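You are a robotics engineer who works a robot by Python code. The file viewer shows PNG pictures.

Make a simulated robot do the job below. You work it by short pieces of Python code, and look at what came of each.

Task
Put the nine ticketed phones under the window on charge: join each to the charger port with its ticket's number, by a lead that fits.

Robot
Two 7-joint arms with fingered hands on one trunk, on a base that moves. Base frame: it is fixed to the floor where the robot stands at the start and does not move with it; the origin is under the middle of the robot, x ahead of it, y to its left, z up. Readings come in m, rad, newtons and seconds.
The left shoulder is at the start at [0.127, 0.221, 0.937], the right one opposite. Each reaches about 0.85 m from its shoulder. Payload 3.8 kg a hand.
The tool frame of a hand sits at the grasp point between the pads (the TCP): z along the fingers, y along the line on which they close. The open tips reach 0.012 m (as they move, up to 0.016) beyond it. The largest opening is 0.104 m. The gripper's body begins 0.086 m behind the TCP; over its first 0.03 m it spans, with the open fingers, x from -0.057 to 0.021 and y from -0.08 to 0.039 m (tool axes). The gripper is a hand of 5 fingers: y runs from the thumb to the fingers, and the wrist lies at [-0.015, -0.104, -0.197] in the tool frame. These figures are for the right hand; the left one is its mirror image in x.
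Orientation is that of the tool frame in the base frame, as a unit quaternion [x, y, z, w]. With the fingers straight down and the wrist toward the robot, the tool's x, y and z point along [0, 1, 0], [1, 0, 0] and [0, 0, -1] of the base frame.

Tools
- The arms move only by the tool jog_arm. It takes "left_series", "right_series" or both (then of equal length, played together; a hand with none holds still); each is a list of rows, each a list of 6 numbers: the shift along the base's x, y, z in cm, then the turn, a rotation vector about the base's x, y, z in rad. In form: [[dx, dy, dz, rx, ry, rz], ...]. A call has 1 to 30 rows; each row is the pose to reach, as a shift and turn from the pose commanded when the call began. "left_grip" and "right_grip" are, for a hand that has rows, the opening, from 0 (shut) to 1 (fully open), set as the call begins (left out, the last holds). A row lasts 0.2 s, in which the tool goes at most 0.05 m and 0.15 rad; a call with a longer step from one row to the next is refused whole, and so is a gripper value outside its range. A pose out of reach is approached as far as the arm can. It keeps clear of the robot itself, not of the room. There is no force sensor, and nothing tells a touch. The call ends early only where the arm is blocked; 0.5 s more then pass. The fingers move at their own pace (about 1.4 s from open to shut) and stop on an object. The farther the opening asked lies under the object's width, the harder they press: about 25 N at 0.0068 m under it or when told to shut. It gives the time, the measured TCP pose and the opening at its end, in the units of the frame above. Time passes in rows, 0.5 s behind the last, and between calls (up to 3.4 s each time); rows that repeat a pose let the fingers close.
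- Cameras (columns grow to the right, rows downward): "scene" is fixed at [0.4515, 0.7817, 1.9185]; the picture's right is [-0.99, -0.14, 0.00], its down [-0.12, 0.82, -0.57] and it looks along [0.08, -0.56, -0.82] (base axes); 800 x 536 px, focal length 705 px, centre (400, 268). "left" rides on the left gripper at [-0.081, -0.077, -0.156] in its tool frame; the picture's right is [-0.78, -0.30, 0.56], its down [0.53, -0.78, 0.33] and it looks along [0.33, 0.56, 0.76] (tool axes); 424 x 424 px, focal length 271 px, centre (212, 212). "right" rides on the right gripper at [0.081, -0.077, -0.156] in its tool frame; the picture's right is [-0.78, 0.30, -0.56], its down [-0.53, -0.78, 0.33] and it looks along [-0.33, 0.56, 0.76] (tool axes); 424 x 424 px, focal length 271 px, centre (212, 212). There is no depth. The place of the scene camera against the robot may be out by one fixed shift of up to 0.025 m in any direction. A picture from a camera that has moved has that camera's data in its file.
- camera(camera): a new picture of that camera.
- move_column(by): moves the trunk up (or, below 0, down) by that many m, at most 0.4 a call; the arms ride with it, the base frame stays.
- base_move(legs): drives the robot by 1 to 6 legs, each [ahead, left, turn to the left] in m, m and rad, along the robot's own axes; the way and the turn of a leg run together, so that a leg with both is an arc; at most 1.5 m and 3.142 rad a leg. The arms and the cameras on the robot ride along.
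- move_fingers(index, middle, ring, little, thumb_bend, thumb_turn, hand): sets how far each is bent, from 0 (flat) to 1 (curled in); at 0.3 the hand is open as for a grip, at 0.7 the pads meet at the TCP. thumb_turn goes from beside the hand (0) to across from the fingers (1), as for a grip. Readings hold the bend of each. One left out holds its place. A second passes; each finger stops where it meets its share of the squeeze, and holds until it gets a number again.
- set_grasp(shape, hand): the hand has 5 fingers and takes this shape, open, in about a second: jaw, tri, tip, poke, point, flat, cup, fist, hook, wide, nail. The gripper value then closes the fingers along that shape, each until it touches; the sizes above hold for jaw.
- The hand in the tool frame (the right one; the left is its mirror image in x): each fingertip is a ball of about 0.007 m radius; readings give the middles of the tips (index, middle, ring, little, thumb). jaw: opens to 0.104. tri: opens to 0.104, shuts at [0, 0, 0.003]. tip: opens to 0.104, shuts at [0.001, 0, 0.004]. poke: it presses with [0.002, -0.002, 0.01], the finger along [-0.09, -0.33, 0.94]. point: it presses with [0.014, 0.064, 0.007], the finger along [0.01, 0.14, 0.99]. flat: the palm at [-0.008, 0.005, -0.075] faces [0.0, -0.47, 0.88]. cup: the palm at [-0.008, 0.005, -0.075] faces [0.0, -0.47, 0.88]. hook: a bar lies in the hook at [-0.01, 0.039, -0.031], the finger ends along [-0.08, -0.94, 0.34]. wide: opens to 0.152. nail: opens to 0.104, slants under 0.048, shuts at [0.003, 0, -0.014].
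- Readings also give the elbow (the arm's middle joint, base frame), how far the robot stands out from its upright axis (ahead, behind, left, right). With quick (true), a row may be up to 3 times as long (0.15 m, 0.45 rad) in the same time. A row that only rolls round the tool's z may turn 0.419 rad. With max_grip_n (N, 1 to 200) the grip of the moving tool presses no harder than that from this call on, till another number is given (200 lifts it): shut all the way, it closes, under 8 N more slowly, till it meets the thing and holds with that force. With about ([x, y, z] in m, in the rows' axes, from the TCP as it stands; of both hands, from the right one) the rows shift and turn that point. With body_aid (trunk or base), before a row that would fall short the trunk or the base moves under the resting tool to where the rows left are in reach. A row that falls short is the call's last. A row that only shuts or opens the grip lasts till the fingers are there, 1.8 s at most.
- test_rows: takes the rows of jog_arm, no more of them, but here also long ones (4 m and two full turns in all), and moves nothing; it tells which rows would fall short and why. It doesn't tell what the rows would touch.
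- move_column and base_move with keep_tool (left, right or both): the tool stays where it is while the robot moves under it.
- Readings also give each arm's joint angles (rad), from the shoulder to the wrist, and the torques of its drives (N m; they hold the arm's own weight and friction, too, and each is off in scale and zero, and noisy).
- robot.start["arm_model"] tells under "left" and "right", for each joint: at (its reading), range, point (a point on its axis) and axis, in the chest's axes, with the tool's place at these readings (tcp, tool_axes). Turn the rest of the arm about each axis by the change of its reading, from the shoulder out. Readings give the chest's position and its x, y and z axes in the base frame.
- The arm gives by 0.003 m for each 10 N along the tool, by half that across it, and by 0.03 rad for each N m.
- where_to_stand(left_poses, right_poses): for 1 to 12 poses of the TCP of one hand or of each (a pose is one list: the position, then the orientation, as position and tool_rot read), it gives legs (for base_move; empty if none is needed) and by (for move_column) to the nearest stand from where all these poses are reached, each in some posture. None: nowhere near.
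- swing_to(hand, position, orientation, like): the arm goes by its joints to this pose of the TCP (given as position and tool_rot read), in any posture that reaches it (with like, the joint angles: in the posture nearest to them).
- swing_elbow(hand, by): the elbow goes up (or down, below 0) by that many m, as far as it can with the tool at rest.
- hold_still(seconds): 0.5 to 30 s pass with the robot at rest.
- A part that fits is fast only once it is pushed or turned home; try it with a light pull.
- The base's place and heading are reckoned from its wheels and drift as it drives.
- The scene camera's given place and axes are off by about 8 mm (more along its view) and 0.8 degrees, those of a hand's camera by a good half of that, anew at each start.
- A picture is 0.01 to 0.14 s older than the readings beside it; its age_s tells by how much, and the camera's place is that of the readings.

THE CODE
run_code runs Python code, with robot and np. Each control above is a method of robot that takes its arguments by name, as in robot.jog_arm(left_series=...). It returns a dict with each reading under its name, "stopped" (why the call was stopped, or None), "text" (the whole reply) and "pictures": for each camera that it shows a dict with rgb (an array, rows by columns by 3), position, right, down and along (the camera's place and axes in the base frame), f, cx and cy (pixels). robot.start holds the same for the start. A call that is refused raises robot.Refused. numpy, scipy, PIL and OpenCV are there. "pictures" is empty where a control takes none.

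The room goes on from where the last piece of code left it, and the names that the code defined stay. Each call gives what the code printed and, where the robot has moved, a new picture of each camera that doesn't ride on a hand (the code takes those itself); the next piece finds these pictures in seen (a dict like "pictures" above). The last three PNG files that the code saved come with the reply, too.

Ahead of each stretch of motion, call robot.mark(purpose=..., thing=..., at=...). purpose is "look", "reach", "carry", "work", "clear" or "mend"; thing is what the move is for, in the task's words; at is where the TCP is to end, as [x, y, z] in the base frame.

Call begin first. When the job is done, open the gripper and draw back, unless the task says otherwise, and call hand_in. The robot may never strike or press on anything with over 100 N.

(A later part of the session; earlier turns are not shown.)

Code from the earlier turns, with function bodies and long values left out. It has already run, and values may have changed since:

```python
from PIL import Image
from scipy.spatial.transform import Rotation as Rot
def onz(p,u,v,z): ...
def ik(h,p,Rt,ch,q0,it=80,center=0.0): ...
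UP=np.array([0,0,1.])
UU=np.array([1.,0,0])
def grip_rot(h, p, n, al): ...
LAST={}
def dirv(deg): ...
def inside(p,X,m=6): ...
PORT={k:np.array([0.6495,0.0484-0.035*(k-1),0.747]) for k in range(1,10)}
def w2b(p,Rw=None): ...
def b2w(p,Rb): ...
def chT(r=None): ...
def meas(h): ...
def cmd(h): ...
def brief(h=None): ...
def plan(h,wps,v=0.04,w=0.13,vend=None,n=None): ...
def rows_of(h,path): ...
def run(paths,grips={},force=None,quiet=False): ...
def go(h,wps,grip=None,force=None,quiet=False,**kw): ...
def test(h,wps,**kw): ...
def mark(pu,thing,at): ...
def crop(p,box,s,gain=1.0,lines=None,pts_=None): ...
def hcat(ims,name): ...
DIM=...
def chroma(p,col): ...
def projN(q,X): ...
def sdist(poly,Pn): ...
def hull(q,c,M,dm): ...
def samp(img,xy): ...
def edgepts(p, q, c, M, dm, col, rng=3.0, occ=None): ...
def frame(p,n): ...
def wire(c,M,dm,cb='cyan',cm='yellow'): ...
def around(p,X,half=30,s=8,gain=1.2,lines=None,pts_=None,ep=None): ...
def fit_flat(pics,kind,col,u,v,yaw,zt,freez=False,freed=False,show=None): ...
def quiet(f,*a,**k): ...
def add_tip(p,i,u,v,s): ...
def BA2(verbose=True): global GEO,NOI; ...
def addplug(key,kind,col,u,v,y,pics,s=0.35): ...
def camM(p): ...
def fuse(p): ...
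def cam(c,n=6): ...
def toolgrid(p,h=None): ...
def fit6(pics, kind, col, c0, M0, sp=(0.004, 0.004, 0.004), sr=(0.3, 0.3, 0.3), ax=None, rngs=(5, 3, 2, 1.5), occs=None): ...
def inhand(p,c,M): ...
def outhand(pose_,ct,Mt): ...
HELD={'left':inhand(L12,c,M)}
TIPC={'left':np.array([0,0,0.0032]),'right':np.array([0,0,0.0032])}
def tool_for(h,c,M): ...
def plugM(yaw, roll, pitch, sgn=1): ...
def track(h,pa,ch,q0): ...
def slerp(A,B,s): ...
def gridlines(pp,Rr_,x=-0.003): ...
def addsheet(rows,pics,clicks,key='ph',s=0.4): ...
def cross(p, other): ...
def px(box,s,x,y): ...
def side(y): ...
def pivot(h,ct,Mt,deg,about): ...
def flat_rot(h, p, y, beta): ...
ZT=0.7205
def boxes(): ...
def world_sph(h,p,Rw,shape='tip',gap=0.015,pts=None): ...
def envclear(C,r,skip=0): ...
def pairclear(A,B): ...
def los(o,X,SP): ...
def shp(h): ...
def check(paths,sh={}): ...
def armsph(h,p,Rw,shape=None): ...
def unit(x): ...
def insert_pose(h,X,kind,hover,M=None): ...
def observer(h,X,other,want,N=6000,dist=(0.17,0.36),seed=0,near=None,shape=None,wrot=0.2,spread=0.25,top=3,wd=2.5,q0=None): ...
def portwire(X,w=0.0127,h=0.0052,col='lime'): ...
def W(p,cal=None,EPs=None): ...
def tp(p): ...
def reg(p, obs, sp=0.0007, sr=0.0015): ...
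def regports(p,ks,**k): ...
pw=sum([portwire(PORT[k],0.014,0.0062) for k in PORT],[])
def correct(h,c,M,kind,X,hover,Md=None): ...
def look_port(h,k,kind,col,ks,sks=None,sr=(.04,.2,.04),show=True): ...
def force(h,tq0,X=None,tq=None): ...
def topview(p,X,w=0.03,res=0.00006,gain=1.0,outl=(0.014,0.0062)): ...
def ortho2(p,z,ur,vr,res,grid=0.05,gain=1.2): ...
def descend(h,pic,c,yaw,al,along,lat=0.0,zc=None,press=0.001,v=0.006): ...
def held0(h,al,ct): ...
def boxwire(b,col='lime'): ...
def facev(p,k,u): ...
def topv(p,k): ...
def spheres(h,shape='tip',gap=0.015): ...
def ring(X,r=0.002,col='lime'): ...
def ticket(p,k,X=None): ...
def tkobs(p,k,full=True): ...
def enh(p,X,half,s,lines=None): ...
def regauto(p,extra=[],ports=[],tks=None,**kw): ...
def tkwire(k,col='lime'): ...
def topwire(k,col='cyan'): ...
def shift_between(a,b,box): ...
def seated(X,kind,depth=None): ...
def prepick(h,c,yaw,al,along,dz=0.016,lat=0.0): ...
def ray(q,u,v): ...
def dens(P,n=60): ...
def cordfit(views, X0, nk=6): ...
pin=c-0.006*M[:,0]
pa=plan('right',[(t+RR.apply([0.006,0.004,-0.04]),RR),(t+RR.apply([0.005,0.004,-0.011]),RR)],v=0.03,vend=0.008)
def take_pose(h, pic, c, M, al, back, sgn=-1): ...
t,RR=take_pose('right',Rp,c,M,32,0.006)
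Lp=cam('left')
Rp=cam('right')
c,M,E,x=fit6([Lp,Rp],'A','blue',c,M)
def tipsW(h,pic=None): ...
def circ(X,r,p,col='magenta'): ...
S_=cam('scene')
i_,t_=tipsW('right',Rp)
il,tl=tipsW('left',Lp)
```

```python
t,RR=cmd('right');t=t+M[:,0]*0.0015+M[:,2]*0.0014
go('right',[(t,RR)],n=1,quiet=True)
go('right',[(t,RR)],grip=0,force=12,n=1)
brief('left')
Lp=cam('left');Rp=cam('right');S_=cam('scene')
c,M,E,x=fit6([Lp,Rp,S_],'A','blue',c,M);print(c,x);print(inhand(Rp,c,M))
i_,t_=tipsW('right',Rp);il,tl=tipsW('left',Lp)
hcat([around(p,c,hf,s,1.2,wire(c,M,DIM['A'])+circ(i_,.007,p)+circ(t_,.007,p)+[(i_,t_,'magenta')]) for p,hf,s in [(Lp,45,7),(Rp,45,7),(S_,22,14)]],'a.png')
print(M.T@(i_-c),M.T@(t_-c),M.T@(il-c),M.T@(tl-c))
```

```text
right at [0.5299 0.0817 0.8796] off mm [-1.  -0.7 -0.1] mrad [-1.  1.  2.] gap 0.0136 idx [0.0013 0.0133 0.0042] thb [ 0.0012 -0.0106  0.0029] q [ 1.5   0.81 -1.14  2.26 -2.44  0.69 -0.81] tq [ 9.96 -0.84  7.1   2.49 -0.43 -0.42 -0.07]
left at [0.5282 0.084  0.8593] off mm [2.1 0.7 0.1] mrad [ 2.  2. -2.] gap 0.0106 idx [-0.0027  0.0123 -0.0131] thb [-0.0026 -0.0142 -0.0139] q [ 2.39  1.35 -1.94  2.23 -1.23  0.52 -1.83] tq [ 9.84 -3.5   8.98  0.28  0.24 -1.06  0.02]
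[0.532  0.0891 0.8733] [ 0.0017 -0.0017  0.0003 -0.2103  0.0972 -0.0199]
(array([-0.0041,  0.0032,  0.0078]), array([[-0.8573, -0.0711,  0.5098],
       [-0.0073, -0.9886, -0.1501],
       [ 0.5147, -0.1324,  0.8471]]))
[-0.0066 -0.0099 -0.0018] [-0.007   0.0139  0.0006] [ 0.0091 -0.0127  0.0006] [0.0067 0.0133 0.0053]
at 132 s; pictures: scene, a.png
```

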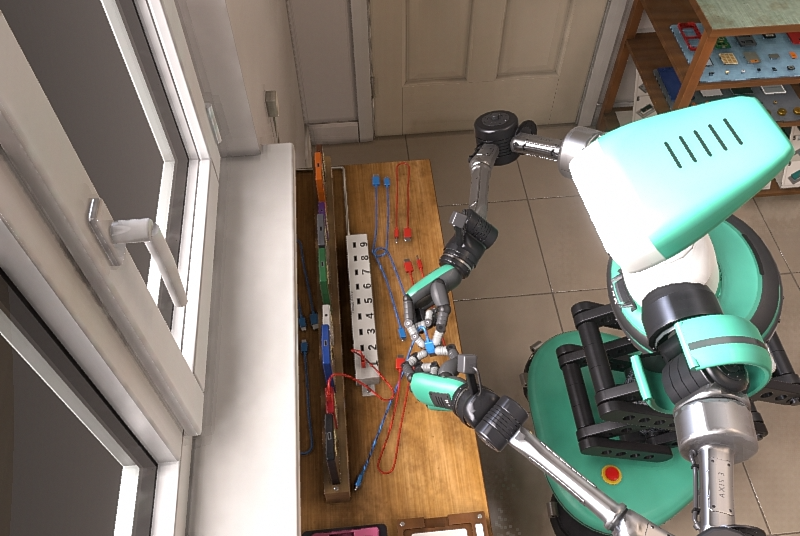

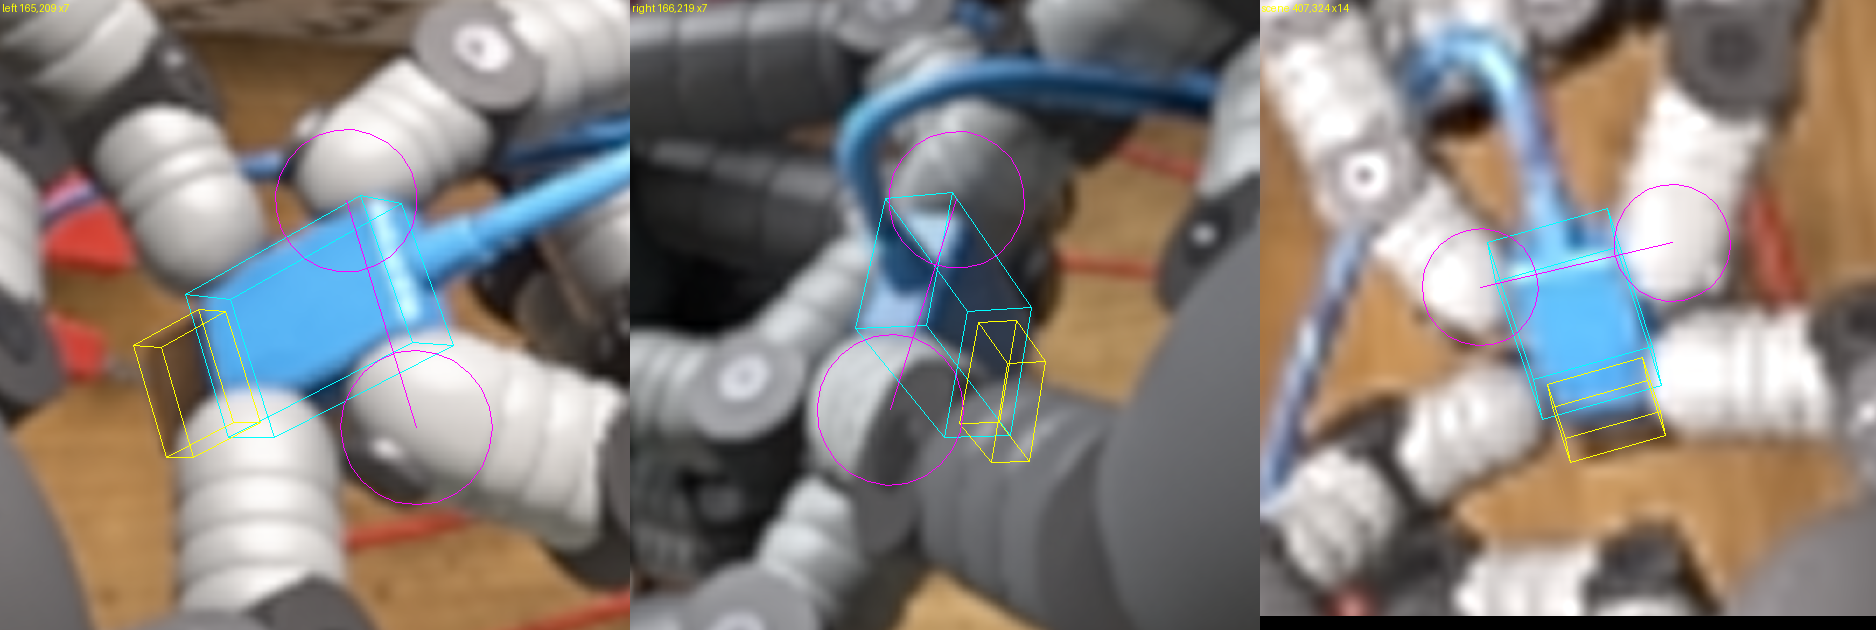

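```python
HELD['right']=held0('right',33,(0.0041,0.0012,0.0072))
pL,RL=cmd('left')
print(RL.as_matrix())
G=grip_rot('left',dirv(20),UP,18)
wp=[(pL+RL.apply([0,0,-0.035]),RL),(np.array([0.545,0.20,0.865]),slerp(RL,G,0.45)),(np.array([0.58,0.27,0.82]),G)]
pa=[(pL,RL)]+plan('left',wp,v=0.035)
check({'left':pa},{'left':('nail',0.025)})
print(onz(W(S_),358,484,ZT+0.003))
crop(S_,(320,400,440,510),9,1.2).save('a.png')
```

```text
[[-0.3125  0.9397 -0.1391]
 [ 0.4067 -0.     -0.9135]
 [-0.8585 -0.342  -0.3822]]
left n 16 err 0.0000 margin 0.28 |j6| 0.54 body ((0.0828, 18, 'ph2'), 15) fingers ((0.0712, 2, 'ph2'), 15) q [ 2.03  1.28 -1.4   2.15 -2.01  1.31 -2.68]
between (-0.0005, 0)
[0.6707 0.2617 0.7235]
at 132 s; pictures: a.png
```

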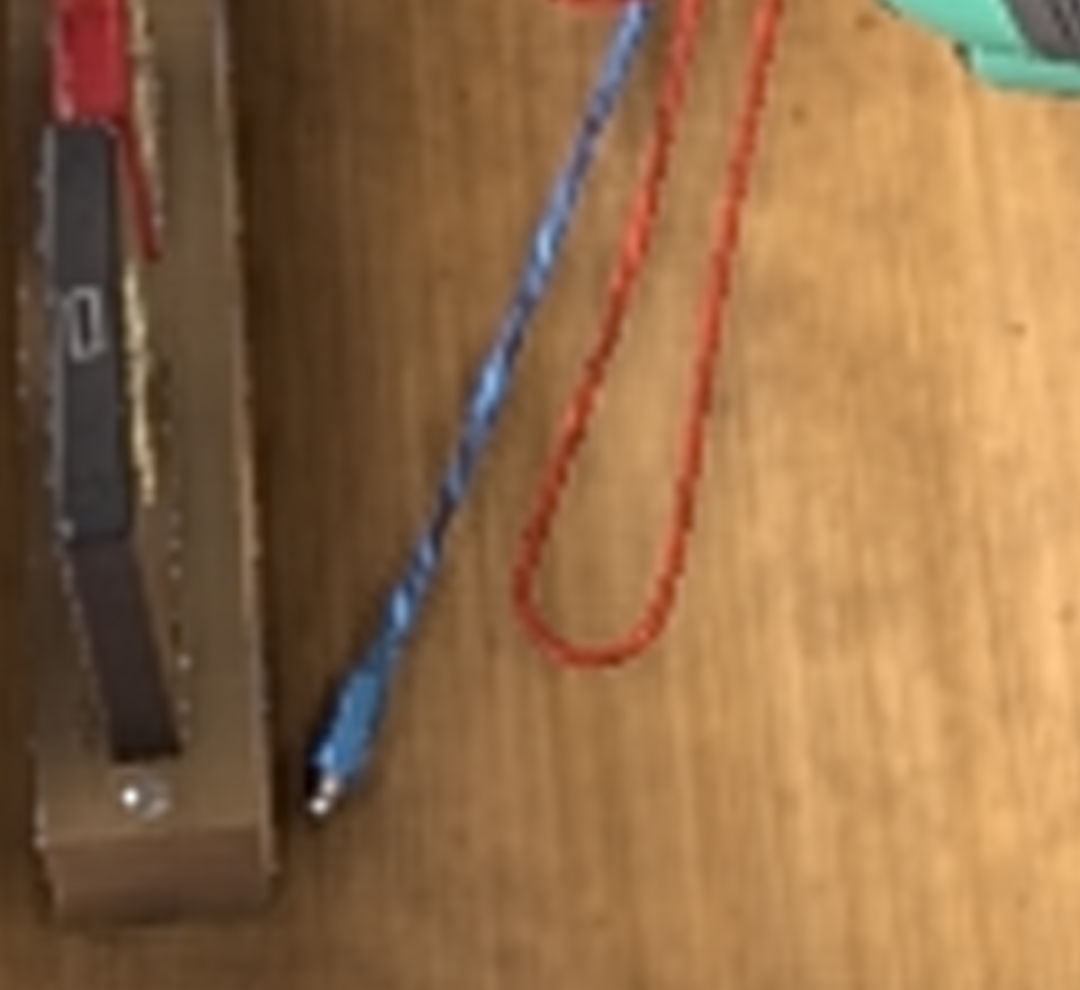

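```python
wpL=[(pL+RL.apply([0,0,-0.035]),RL),(np.array([0.54,0.20,0.865]),slerp(RL,G,0.35)),(np.array([0.575,0.29,0.835]),slerp(RL,G,0.8))]
paL=[(pL,RL)]+plan('left',wpL,v=0.04)
th,Rh=insert_pose('right',PORT[2],'A',0.006)
pR,RR=cmd('right')
wpR=[(np.array([0.575,0.03,0.865]),slerp(RR,Rh,0.5)),(th+[-0.008,-0.004,0.035],slerp(RR,Rh,0.95)),(th,Rh)]
paR=[(pR,RR)]*4+plan('right',wpR,v=0.03,w=0.12,vend=0.008)
check({'left':paL,'right':paR},{'left':('nail',0.025)})
print(th,len(paL),len(paR))
```

```text
left n 20 err 0.0000 margin 0.28 |j6| 0.54 body ((0.0876, 12, 'ph2'), 12) fingers ((0.0698, 2, 'ph2'), 12) q [ 1.97  1.36 -1.27  2.02 -1.73  1.26 -2.7 ]
right n 20 err 0.0000 margin 0.08 |j6| 0.70 body ((0.0177, 7, 'charger'), 19) fingers ((0.0244, 0, 'charger'), 19) q [ 2.31 -0.08 -2.06  1.54 -2.07  1.83  0.34]
between (-0.0005, 0)
[0.6431 0.0139 0.7836] 13 20
at 132 s; pictures: none, as the robot has not moved
```

```python
r=robot.test_rows(left_series=rows_of('left',paL+[paL[-1]]*(len(paR)-len(paL))),right_series=rows_of('right',paR));print(r['text'][:800])
print([ (j['range']) for j in robot.start['arm_model']['right']['joints']] if 'joints' in robot.start['arm_model']['right'] else robot.start['arm_model']['right'])
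```

```text
every row is in reach
left fingertips at the last pose, as now bent (base frame): [[0.504, 0.41, 0.848], [0.491, 0.421, 0.893], [0.489, 0.437, 0.901], [0.489, 0.449, 0.906], [0.478, 0.411, 0.85]]
right fingertips at the last pose, as now bent (base frame): [[0.628, 0.149, 0.783], [0.573, 0.153, 0.805], [0.557, 0.153, 0.796], [0.546, 0.151, 0.79], [0.622, 0.173, 0.784]]
{'at': [2.42234, 0.97215, -0.96133, 1.7558, -1.62281, 2.00992, -2.40821], 'range': [[-1.15192, 2.96706], [-0.40143, 2.56563], [-2.56563, 2.56563], [0.03491, 2.51327], [-2.86234, 2.86234], [-2.00713, 2.00713], [-3.00197, 3.00197]], 'point': [[0.0395, -0.1521, 0.0001], [0.0395, -0.2211, 0.0001], [0.0721, -0.2935, 0.0373], [0.1484, -0.4487, 0.1502], [0.1536, -0.4065, 0.2506], [0.1418, -0.2714, 0.4276], [0.1901, -0.2714, 0.4014]], 'axis': [[0.0, -1.0, 0.0], [0.7526, 0.0, -0.6585], [0.3711, -0.8261, 0.4241], [-0.9285, -0.3226, 0.1841], [-0.0532, 0.6061, 0.7936], [-0.3189, 0.7428, -0.5887], [0.8791, -0.0003, -0.4766]], 'slides': [False, False, False, False, False, False, False], 'tcp': [0.3187, -0.2564, 0.2916], 'tool_axes': [[0.0002, 1.0, -0.0003], [0.9097, -0.0001, 0.4153], [0.4153, -0.0003, -0.9097]], 'A': array([[ 0.    , -1.    ,  0.    ],
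       [ 0.7526,  0.    , -0.6585],
       [ 0.3711, -0.8261,  0.4241],
       [-0.9285, -0.3226,  0.1841],
       [-0.0532,  0.6061,  0.7936],
       [-0.3189,  0.7428, -0.5887],
       [ 0.8791, -0.0003, -0.4766]]), 'P': array([[ 0.0395, -0.1521,  0.0001],
       [ 0.0395, -0.2211,  0.0001],
       [ 0.0721, -0.2935,  0.0373],
       [ 0.1484, -0.4487,  0.1502],
       [ 0.1536, -0.4065,  0.2506],
       [ 0.1418, -0.2714,  0.4276],
       [ 0.1901, -0.2714,  0.4014]]), 'lim': array([[-1.1519,  2.9671],
       [-0.4014,  2.5656],
       [-2.5656,  2.5656],
       [ 0.0349,  2.5133],
       [-2.8623,  2.8623],
       [-2.0071,  2.0071],
       [-3.002 ,  3.002 ]]), 'R0': array([[ 0.0002,  0.9097,  0.4153],
       [ 1.    , -0.0001, -0.0003],
       [-0.0003,  0.4153, -0.9097]])}
at 132 s; pictures: scene
```

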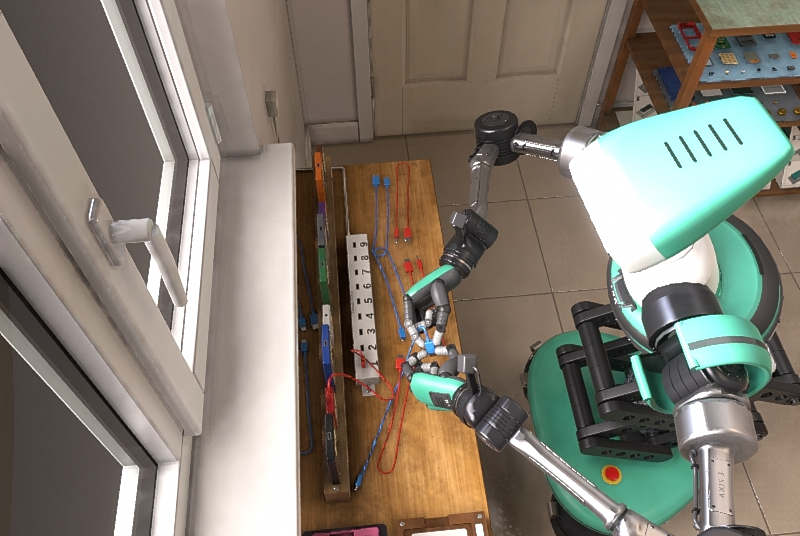

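```python
mark('carry','blue lead, charger plug to port 2',th)
run({'left':paL,'right':paR},{'left':0.24})
c,M,Rp,S_=look_port('right',2,'A','blue',[3,4,5],[4,5,6,7,8,9])
Lp=cam('left')
hcat([crop(Lp,(0,0,424,424),2,1.2),crop(Rp,(0,0,424,424),2,1.2)],'b.png')
```

```text
left at [0.5748 0.2891 0.8334] off mm [-0.2 -0.9 -1.6] mrad [ 3.  2. -1.] gap 0.0254 idx [-0.003   0.0199 -0.0132] thb [-0.0022 -0.0201 -0.0155] q [ 2.58  1.36 -1.92  2.03 -1.64  1.16 -2.69] tq [ 9.56 -4.74  8.82 -1.98 -0.39 -0.65 -0.03]
right at [0.6425 0.0148 0.7848] off mm [-0.6  1.   1.2] mrad [ 1. -0.  4.] gap 0.013 idx [0.0015 0.0151 0.004 ] thb [ 0.0001 -0.0096  0.0022] q [ 2.16 -0.01 -1.9   1.55 -2.28  1.96  0.24] tq [13.25 -0.81  6.34 -0.91 -0.65  0.69  0.01]
reg right [-0.2  0.4 -0.5 -0.   0.   0.2] res px [-0.1  5.3 -0.2  0.   1.  -2.2]
in hand [-0.0047  0.0016  0.0069] alpha 33.8 axis [ 0.0141 -0.0054 -0.9999] n [-0.9996 -0.0253 -0.014 ] tip mm [-0.4  1.6  6.3]
at 140 s; pictures: scene, a.png, b.png
```

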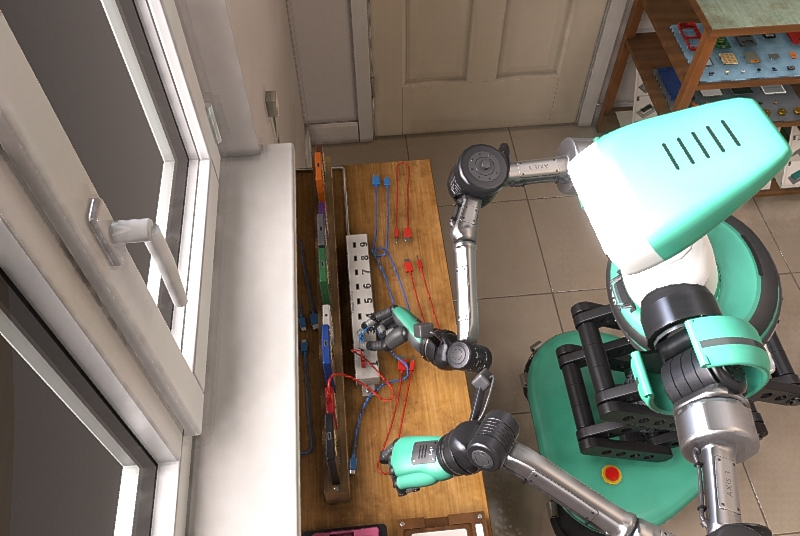

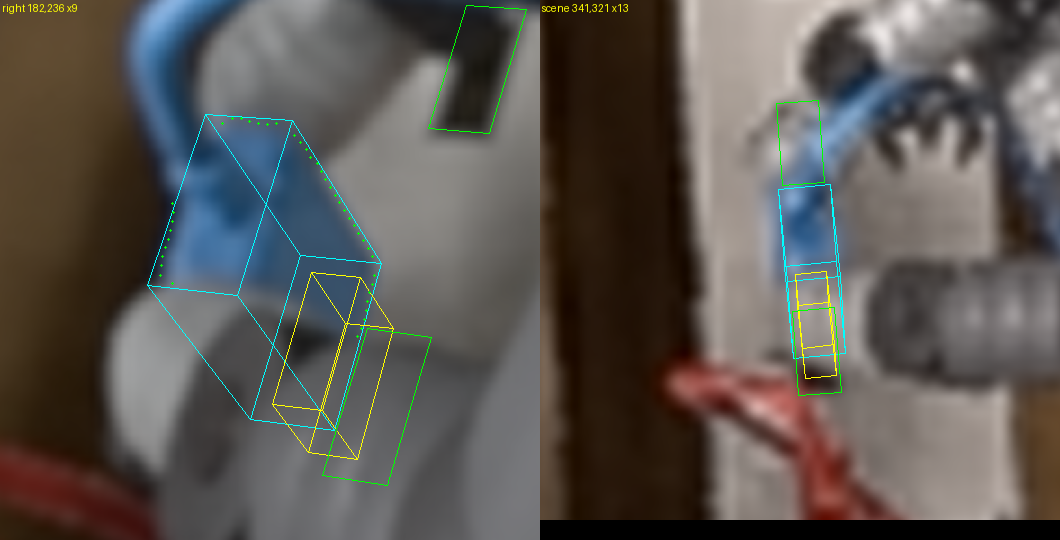

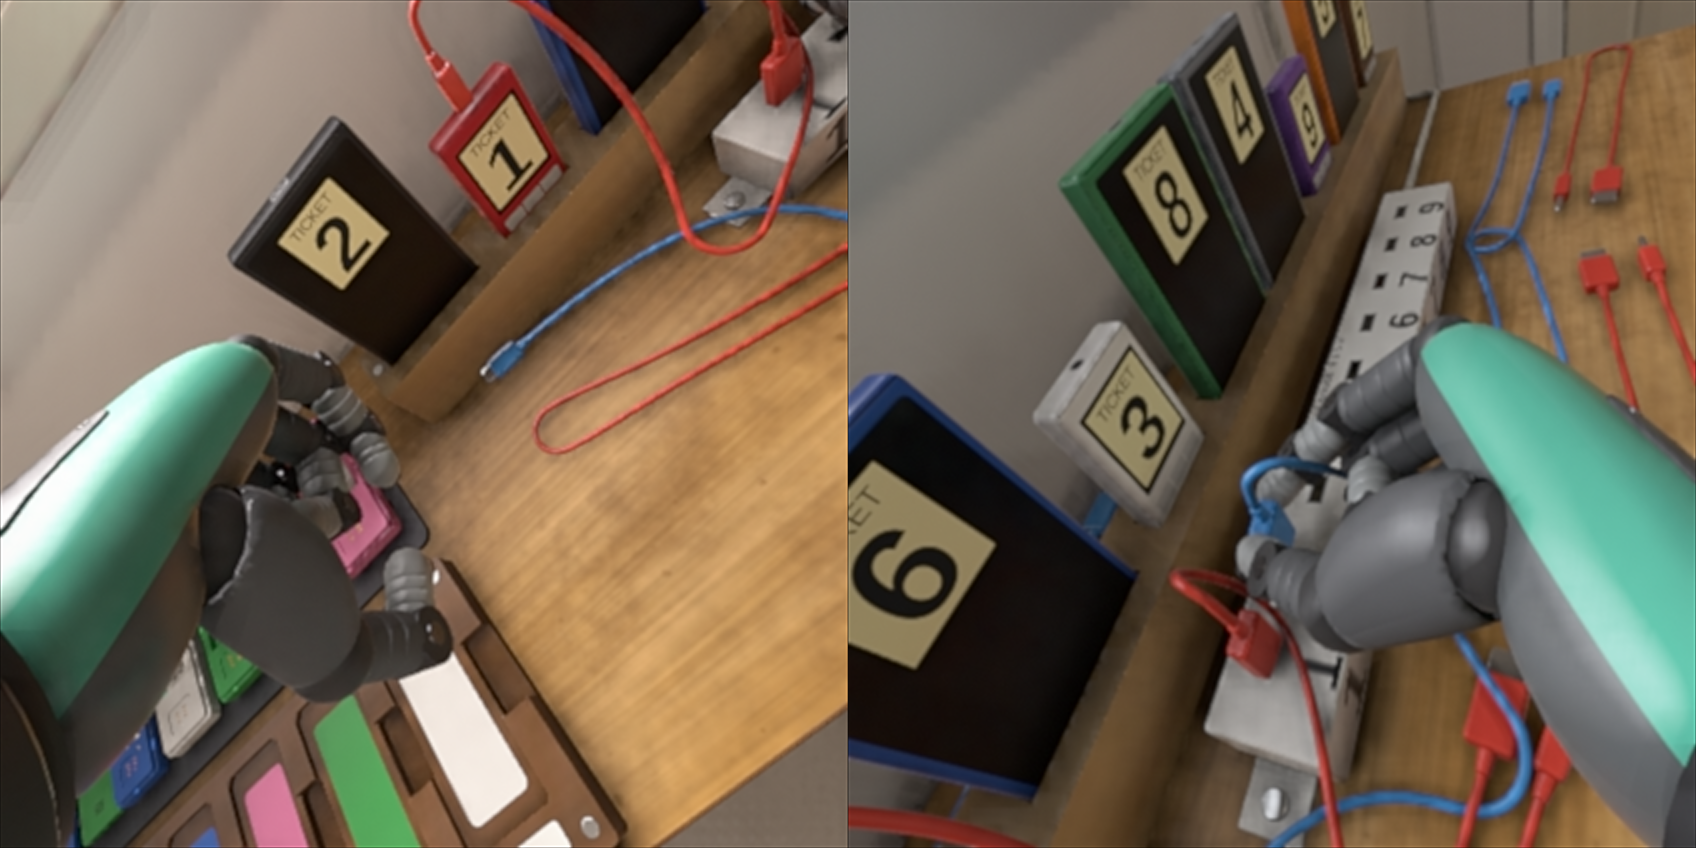

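```python
pR,RR=cmd('right');q,e,m,pts=ik('right',pR,RR,chT(),LAST['right_joint angles'],10,0.3)
oth=world_sph('right',pR,RR,'tip',0.013,pts)
print(W(Lp)['position'],cmd('left')[0])
for want in [(-0.47,0.81,0.34),(-0.35,0.80,0.5)]:
    out=observer('left',PORT[2]+UP*0.002,oth,unit(np.array(want)),N=5000,dist=(0.2,0.36),wrot=0.3,spread=0.12,wd=1.5)
```

```text
[0.4771 0.2179 0.9945] [0.575 0.29  0.835]
cost 0.81 D 0.32 tcp [0.606  0.2135 0.7938] z [ 0.29 -0.34 -0.89] y [ 0.9  -0.23  0.38] turn 28 cam [0.4646 0.2106 0.9247] px [388. 149.] q [ 1.98  1.46 -1.59  2.16 -1.99  0.52 -2.4 ]
cost 1.10 D 0.34 tcp [0.6147 0.159  0.8517] z [ 0.5  -0.71 -0.5 ] y [-0.02 -0.59  0.81] turn 85 cam [0.4667 0.2821 0.8428] px [340. 263.] q [ 2.4   1.25 -2.25  1.8   0.55  0.76  0.69]
cost 1.12 D 0.35 tcp [0.4919 0.174  0.7864] z [-0.35 -0.85 -0.39] y [ 0.84 -0.11 -0.53] turn 72 cam [0.5155 0.273  0.9499] px [298. 104.] q [ 1.9   1.51 -1.58  2.08 -0.91  0.88 -2.32]
[1785   24 2129  910] 152
cost 0.67 D 0.30 tcp [0.5831 0.229  0.7488] z [-0.12 -0.24 -0.96] y [ 0.97 -0.25 -0.06] turn 16 cam [0.509  0.2093 0.9256] px [378.  38.] q [ 2.    1.31 -1.57  1.97 -1.61  0.94 -2.62]
cost 0.70 D 0.32 tcp [0.605  0.2445 0.7567] z [-0.03 -0.34 -0.94] y [ 0.95 -0.29  0.08] turn 22 cam [0.5108 0.2483 0.9247] px [392.  78.] q [ 1.94  1.36 -1.54  1.9  -1.45  0.76 -2.85]
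cost 0.74 D 0.33 tcp [0.5774 0.2442 0.7797] z [-0.3  -0.28 -0.91] y [ 0.92 -0.34 -0.19] turn 25 cam [0.5321 0.2424 0.967 ] px [350.  57.] q [ 2.    1.26 -1.48  1.79 -1.32  1.14 -2.84]
[1786   61 1973 1028] 152
at 140 s; pictures: none, as the robot has not moved
```

```python
def mkR(z,y):
    z=unit(np.array(z,float));y=np.array(y,float);y=unit(y-z*(y@z));return Rot.from_matrix(np.array([np.cross(y,z),y,z]).T)
Ro=mkR([0.25,-0.34,-0.9],[0.9,-0.27,0.35]);po=np.array([0.608,0.205,0.772])
pa=plan('left',[(po,Ro)],v=0.035);check({'left':pa})
mark('reach','blue lead, phone plug',po)
run({'left':pa},quiet=True)
run({'right':[cmd('right')]},{'right':0},force=25)
Lp=cam('left');Rp=cam('right');S_=cam('scene')
hcat([crop(Lp,(0,0,424,424),2,1.2),around(Lp,PORT[2]+UP*.01,35,12,1.3,wire(c,M,DIM['A'])+pw)],'a.png')
```

```text
left n 5 err 0.0000 margin 0.33 |j6| 0.49 body ((0.0538, 7, 'rack'), 4) fingers ((0.0476, 4, 'table'), 4) q [ 2.01  1.41 -1.68  2.13 -1.97  0.49 -2.45]
between (0.0212, 4)
right at [0.6426 0.0149 0.7848] off mm [-0.5  1.   1.2] mrad [ 2. -0.  2.] gap 0.0111 idx [0.0017 0.0148 0.0041] thb [-0.0061 -0.0076  0.0012] q [ 2.15 -0.01 -1.9   1.54 -2.28  1.96  0.24] tq [13.53 -0.59  6.67 -0.44 -0.54  0.65 -0.04]
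at 142 s; pictures: scene, a.png
```

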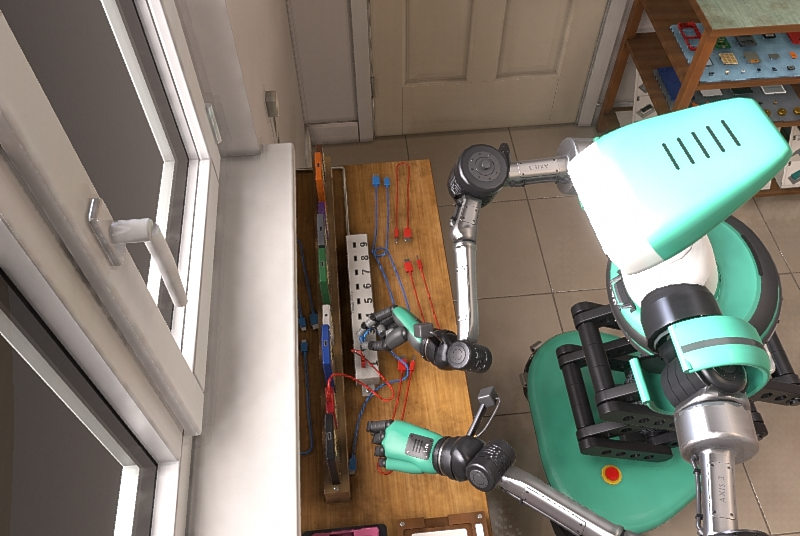

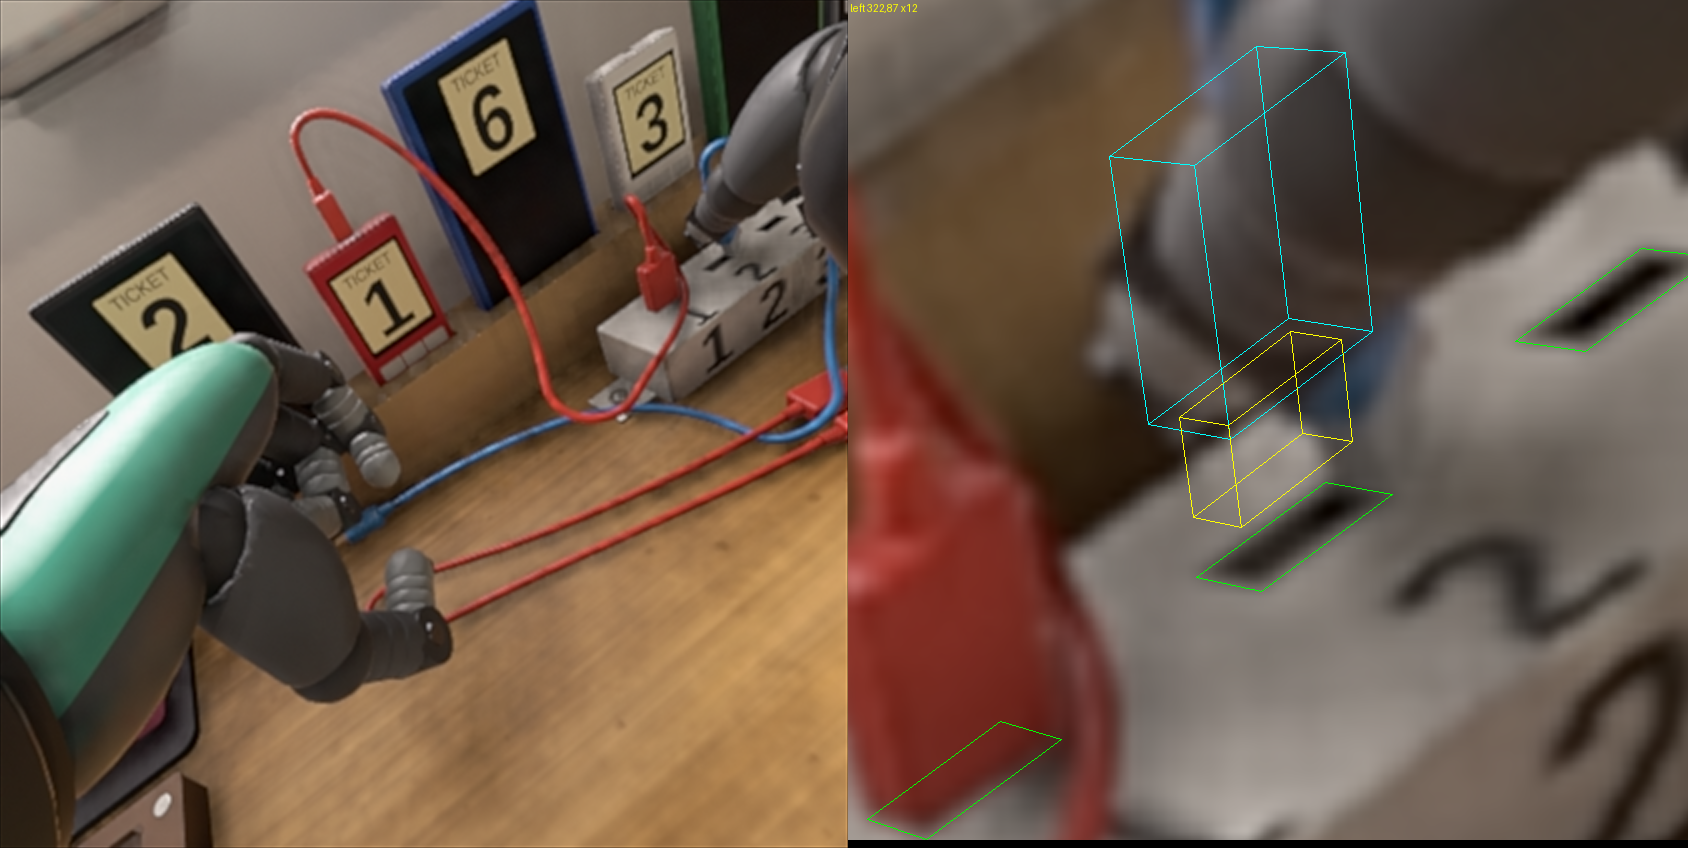

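```python
i_,t_=tipsW('right',Rp)
hcat([around(p,c,hf,s,1.4,circ(i_,.007,p)+circ(t_,.007,p)+pw) for p,hf,s in [(Lp,35,9),(Rp,45,7),(S_,22,14)]],'a.png')
print(LAST['right_bend'])
```

```text
[0.65, 1.0, 1.0, 1.0, 0.68, 1.0]
at 142 s; pictures: a.png
```

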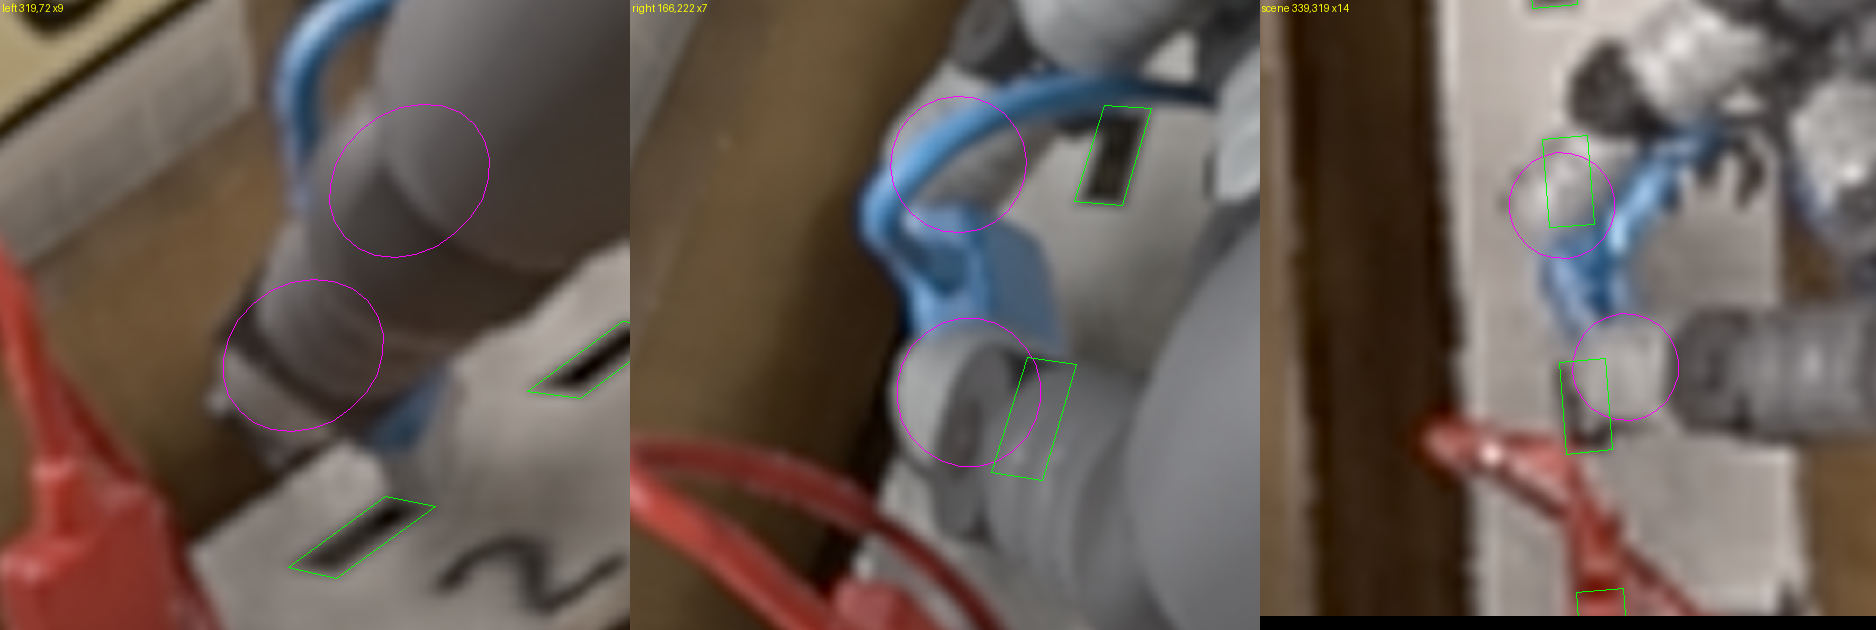

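```python
mark('work','blue lead, charger plug into port 2',cmd('right')[0])
run({'right':[cmd('right')]},{'right':0},force=14)
Lp=cam('left');Rp=cam('right');S_=cam('scene')
i_,t_=tipsW('right',Rp)
hcat([around(p,c,hf,s,1.4,circ(i_,.007,p)+circ(t_,.007,p)+pw) for p,hf,s in [(Lp,35,9),(Rp,45,7),(S_,22,14)]],'a.png')
print(LAST['right_bend'])
```

```text
right at [0.6426 0.0149 0.7848] off mm [-0.5  1.   1.2] mrad [ 2. -0.  2.] gap 0.0095 idx [0.0017 0.0148 0.0041] thb [-0.0071 -0.0092  0.002 ] q [ 2.15 -0.01 -1.9   1.54 -2.28  1.96  0.24] tq [13.68 -0.41  6.6  -0.45 -0.57  0.66 -0.04]
[0.65, 1.0, 1.0, 1.0, 0.68, 1.0]
at 142 s; pictures: scene, a.png
```

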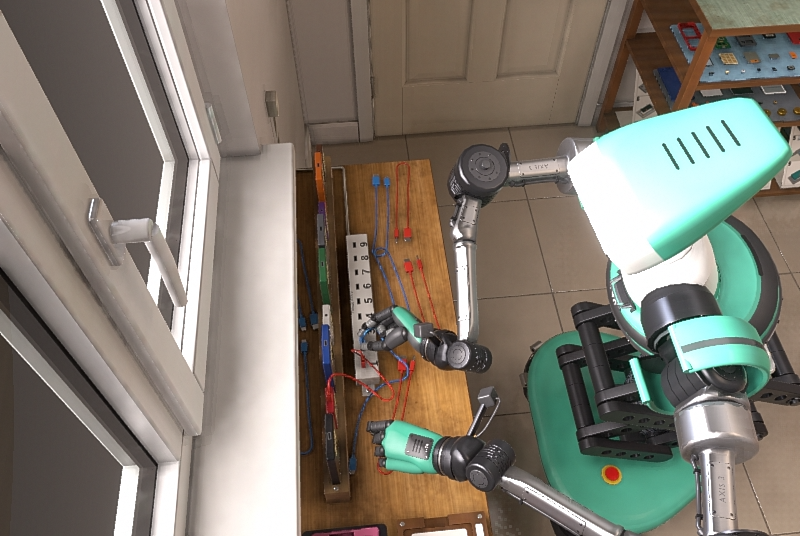

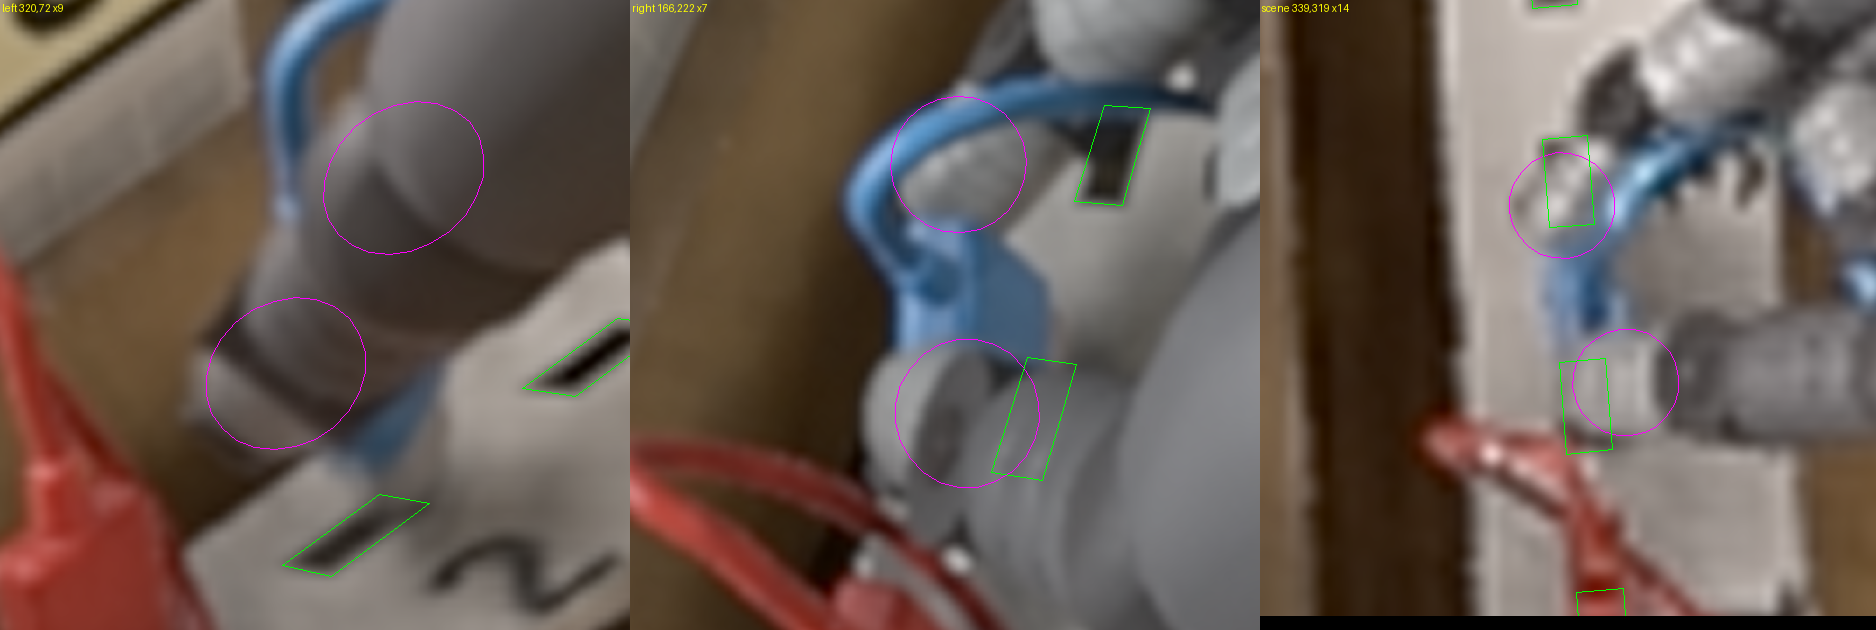

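```python
Lp=cam('left',8);Rp=cam('right',8);S_=cam('scene',8)
regports(Rp,[7,8,9]);regports(Lp,[2,3]);regports(S_,[5,6,7,8,9],sp=0.001,sr=0.0001)
M1=Rot.from_euler('xz',[-12,-8],degrees=True).as_matrix()@frame(-UP,-UU)
print(M1[:,0])
c1,M1,E,x=fit6([Rp,S_],'A','blue',c+[0,-0.001,0],M1,sp=(.003,.003,.003),sr=(.3,.3,.3));print(c1,M1,x)
hcat([around(p,c1-UP*0.004,hf,s,1.5,wire(c1,M1,DIM['A'])+pw,None,e) for p,hf,s,e in [(Lp,28,11,None),(Rp,28,11,E[0]),(S_,15,20,E[1])]],'a.png')
hcat([around(p,c1-UP*0.004,hf,s,1.7) for p,hf,s,e in [(Lp,28,11,None),(Rp,28,11,E[0]),(S_,15,20,E[1])]],'b.png')
```

```text
reg right [-0.3  0.2  0.2 -0.5 -0.5 -0.1] res px [ 0.  -0.1 -0.   0.1 -0.1  0.1]
reg left [-0.3  0.2 -0.  -0.  -0.1 -0. ] res px [-1.9  0.4  0.4 -0.3]
reg scene [-0. -0. -0.  0. -0. -0.] res px [ 0.1  0.1  0.  -0.1 -0.   0.  -0.  -0.  -0.1  0. ]
[-0.0289 -0.2059 -0.9781]
[0.6453 0.0136 0.774 ] [[ 0.0104  0.1323 -0.9912]
 [-0.23   -0.9643 -0.1311]
 [-0.9731  0.2293  0.0204]] [ 0.0025 -0.0006  0.0009 -0.269   0.0395  0.0246]
at 142 s; pictures: a.png, b.png
```

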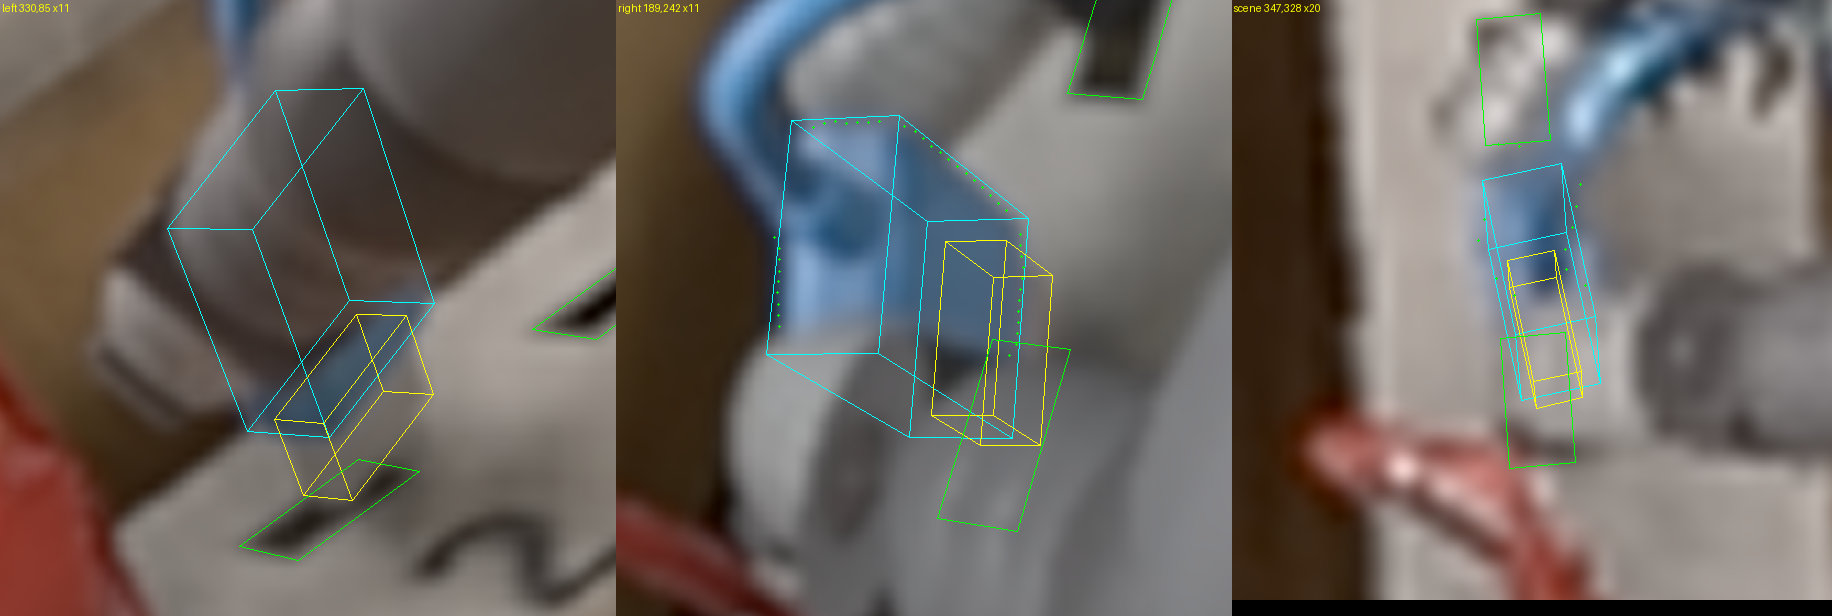

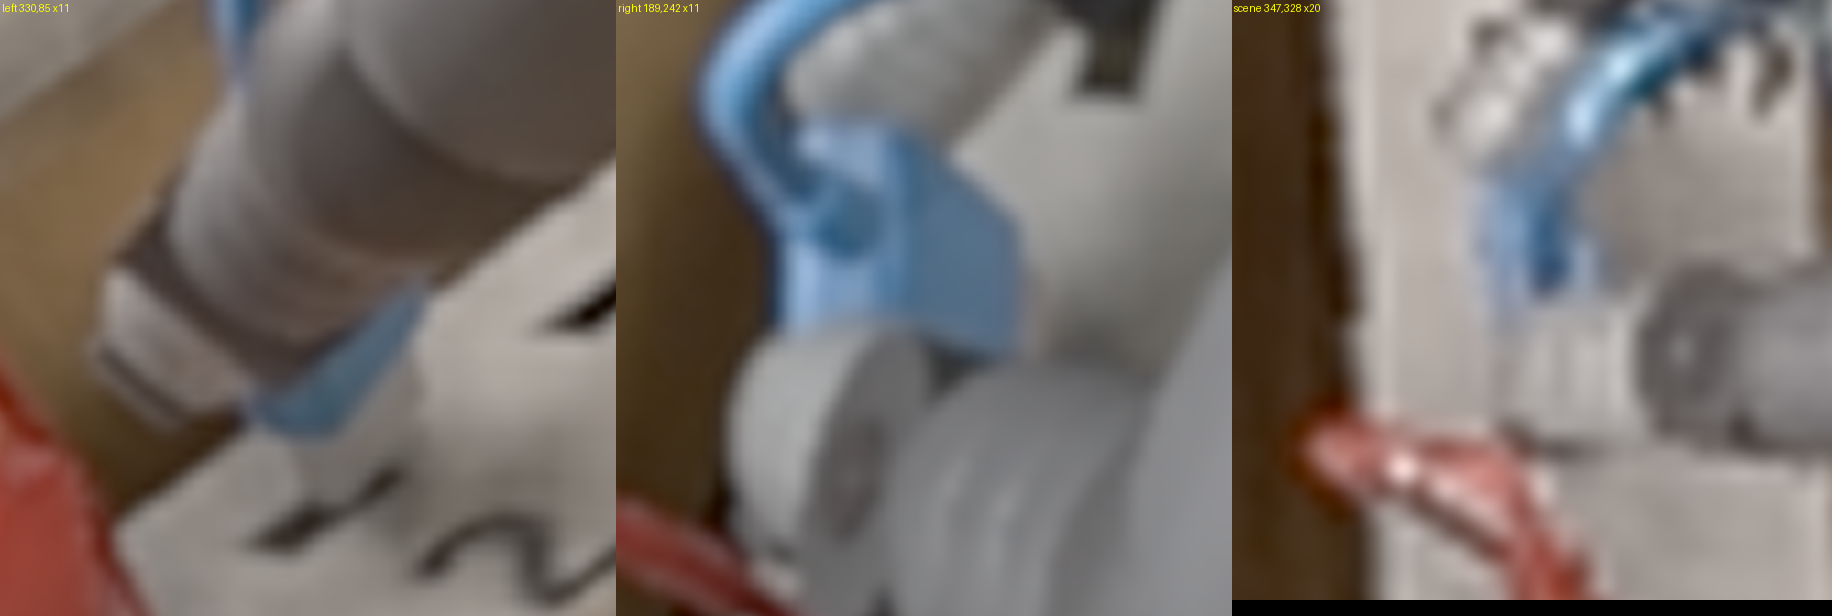

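```python
regauto(Lp,ports=[3],tks=[1,6,3])
c1,M1,E,x=fit6([Rp,S_,Lp],'A','blue',c1,M1,sp=(.003,.003,.003),sr=(.3,.3,.3),rngs=(2,1.5,1.5));print(c1,M1,x)
HELD['right']=inhand(Rp,c1,M1)
t,Rt=correct('right',c1,M1,'A',PORT[2],0.003)
pa=plan('right',[(t,Rt)],v=0.005,w=0.07);check({'right':pa})
mark('work','blue lead, charger plug into port 2',t)
run({'right':pa})
def lookA(h,k,col,own,obs_ports,obs_tks,scn,sp=(.002,.002,.002),sr=(.1,.1,.1),X=None,kind='A',useS=True):
    o='left' if h=='right' else 'right';P=cam(h);O=cam(o);S_=cam('scene');X=PORT[k] if X is None else X
    regauto(P,ports=own[0],tks=own[1]);regauto(O,ports=obs_ports,tks=obs_tks);pics=[P,O]
    if scn: quiet(regports,S_,scn,sp=0.001,sr=0.0001)
    if useS: pics.append(S_)
    c,M,E,x=fit6(pics,kind,col,*outhand(tp(P),*HELD[h]),sp=sp,sr=sr,rngs=(3,2,1.5));dm=DIM[kind];ct,Mt=inhand(P,c,M)
    print('in hand',ct,'alpha %.1f'%np.degrees(np.arcsin(Mt[2,0])),'axis',M[:,0],'n',M[:,2],'tip mm',np.round(1e3*(c+M[:,0]*(dm['L']/2+dm['ml'])-X),1),'n edge',[len(e) for e in E])
    E=E+[None];V=[(O,26,11,E[1]),(P,26,11,E[0]),(S_,15,19,E[2])];Xc=c+M[:,0]*0.006
    top=[around(p,Xc,hf,s,1.5,wire(c,M,dm)+pw,None,e) for p,hf,s,e in V];bot=[around(p,Xc,hf,s,1.6) for p,hf,s,e in V]
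    im=Image.new('RGB',(sum(i.width for i in top),2*top[0].height));x0=0
    for a,b in zip(top,bot): im.paste(a,(x0,0));im.paste(b,(x0,top[0].height));x0+=a.width
    im.save('a.png');return c,M,P,O,S_
c,M,Rp,Lp,S_=lookA('right',2,'blue',([7,8,9],[3,8]),[3],[1,6,3],[5,6,7,8,9])
```

```text
tickets [1, 6, 3]
reg left [ 0.  -0.1 -0.1  0.3  0.1 -0.3] res px [-0.   0.1  0.1  0.1 -0.1 -0.  -0.  -0.2]
[0.646  0.0127 0.7725] [[-0.0014  0.1366 -0.9906]
 [-0.2414 -0.9614 -0.1322]
 [-0.9704  0.239   0.0344]] [ 0.0016  0.0006 -0.0007 -0.0044 -0.0133  0.0101]
right n 5 err 0.0000 margin 0.10 |j6| 1.78 body ((0.0154, 7, 'charger'), 4) fingers ((0.0224, 0, 'charger'), 4) q [ 2.31 -0.03 -2.    1.53 -1.98  1.78  0.53]
between (0.0199, 1)
right at [0.6438 0.0144 0.7842] off mm [ 0.   2.9 -0.1] mrad [-3. -3. -0.] gap 0.0089 idx [-0.0006  0.0149  0.0034] thb [-0.0033 -0.0107  0.003 ] q [ 2.19  0.01 -1.88  1.52 -2.12  1.88  0.48] tq [13.35  0.19  6.63 -0.95 -0.56  0.6  -0.1 ]
tickets []
reg right [ 0.5 -0.7 -0.1  0.6  0.6  0.2] res px [ 0.  -0.3  0.  -0.   0.   0.2]
tickets [1, 6, 3]
reg left [ 0.1  0.2  0.3 -0.  -0.6  0.8] res px [-3.7  1.8  0.1  0.1 -0.  -0.1  0.3 -0.3]
in hand [-0.0073  0.0023  0.0081] alpha 32.8 axis [ 0.0187  0.0608 -0.998 ] n [-0.993   0.1172 -0.0115] tip mm [0.3 1.9 1.9] n edge [37, 37, 9]
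at 144 s; pictures: scene, a.png
```

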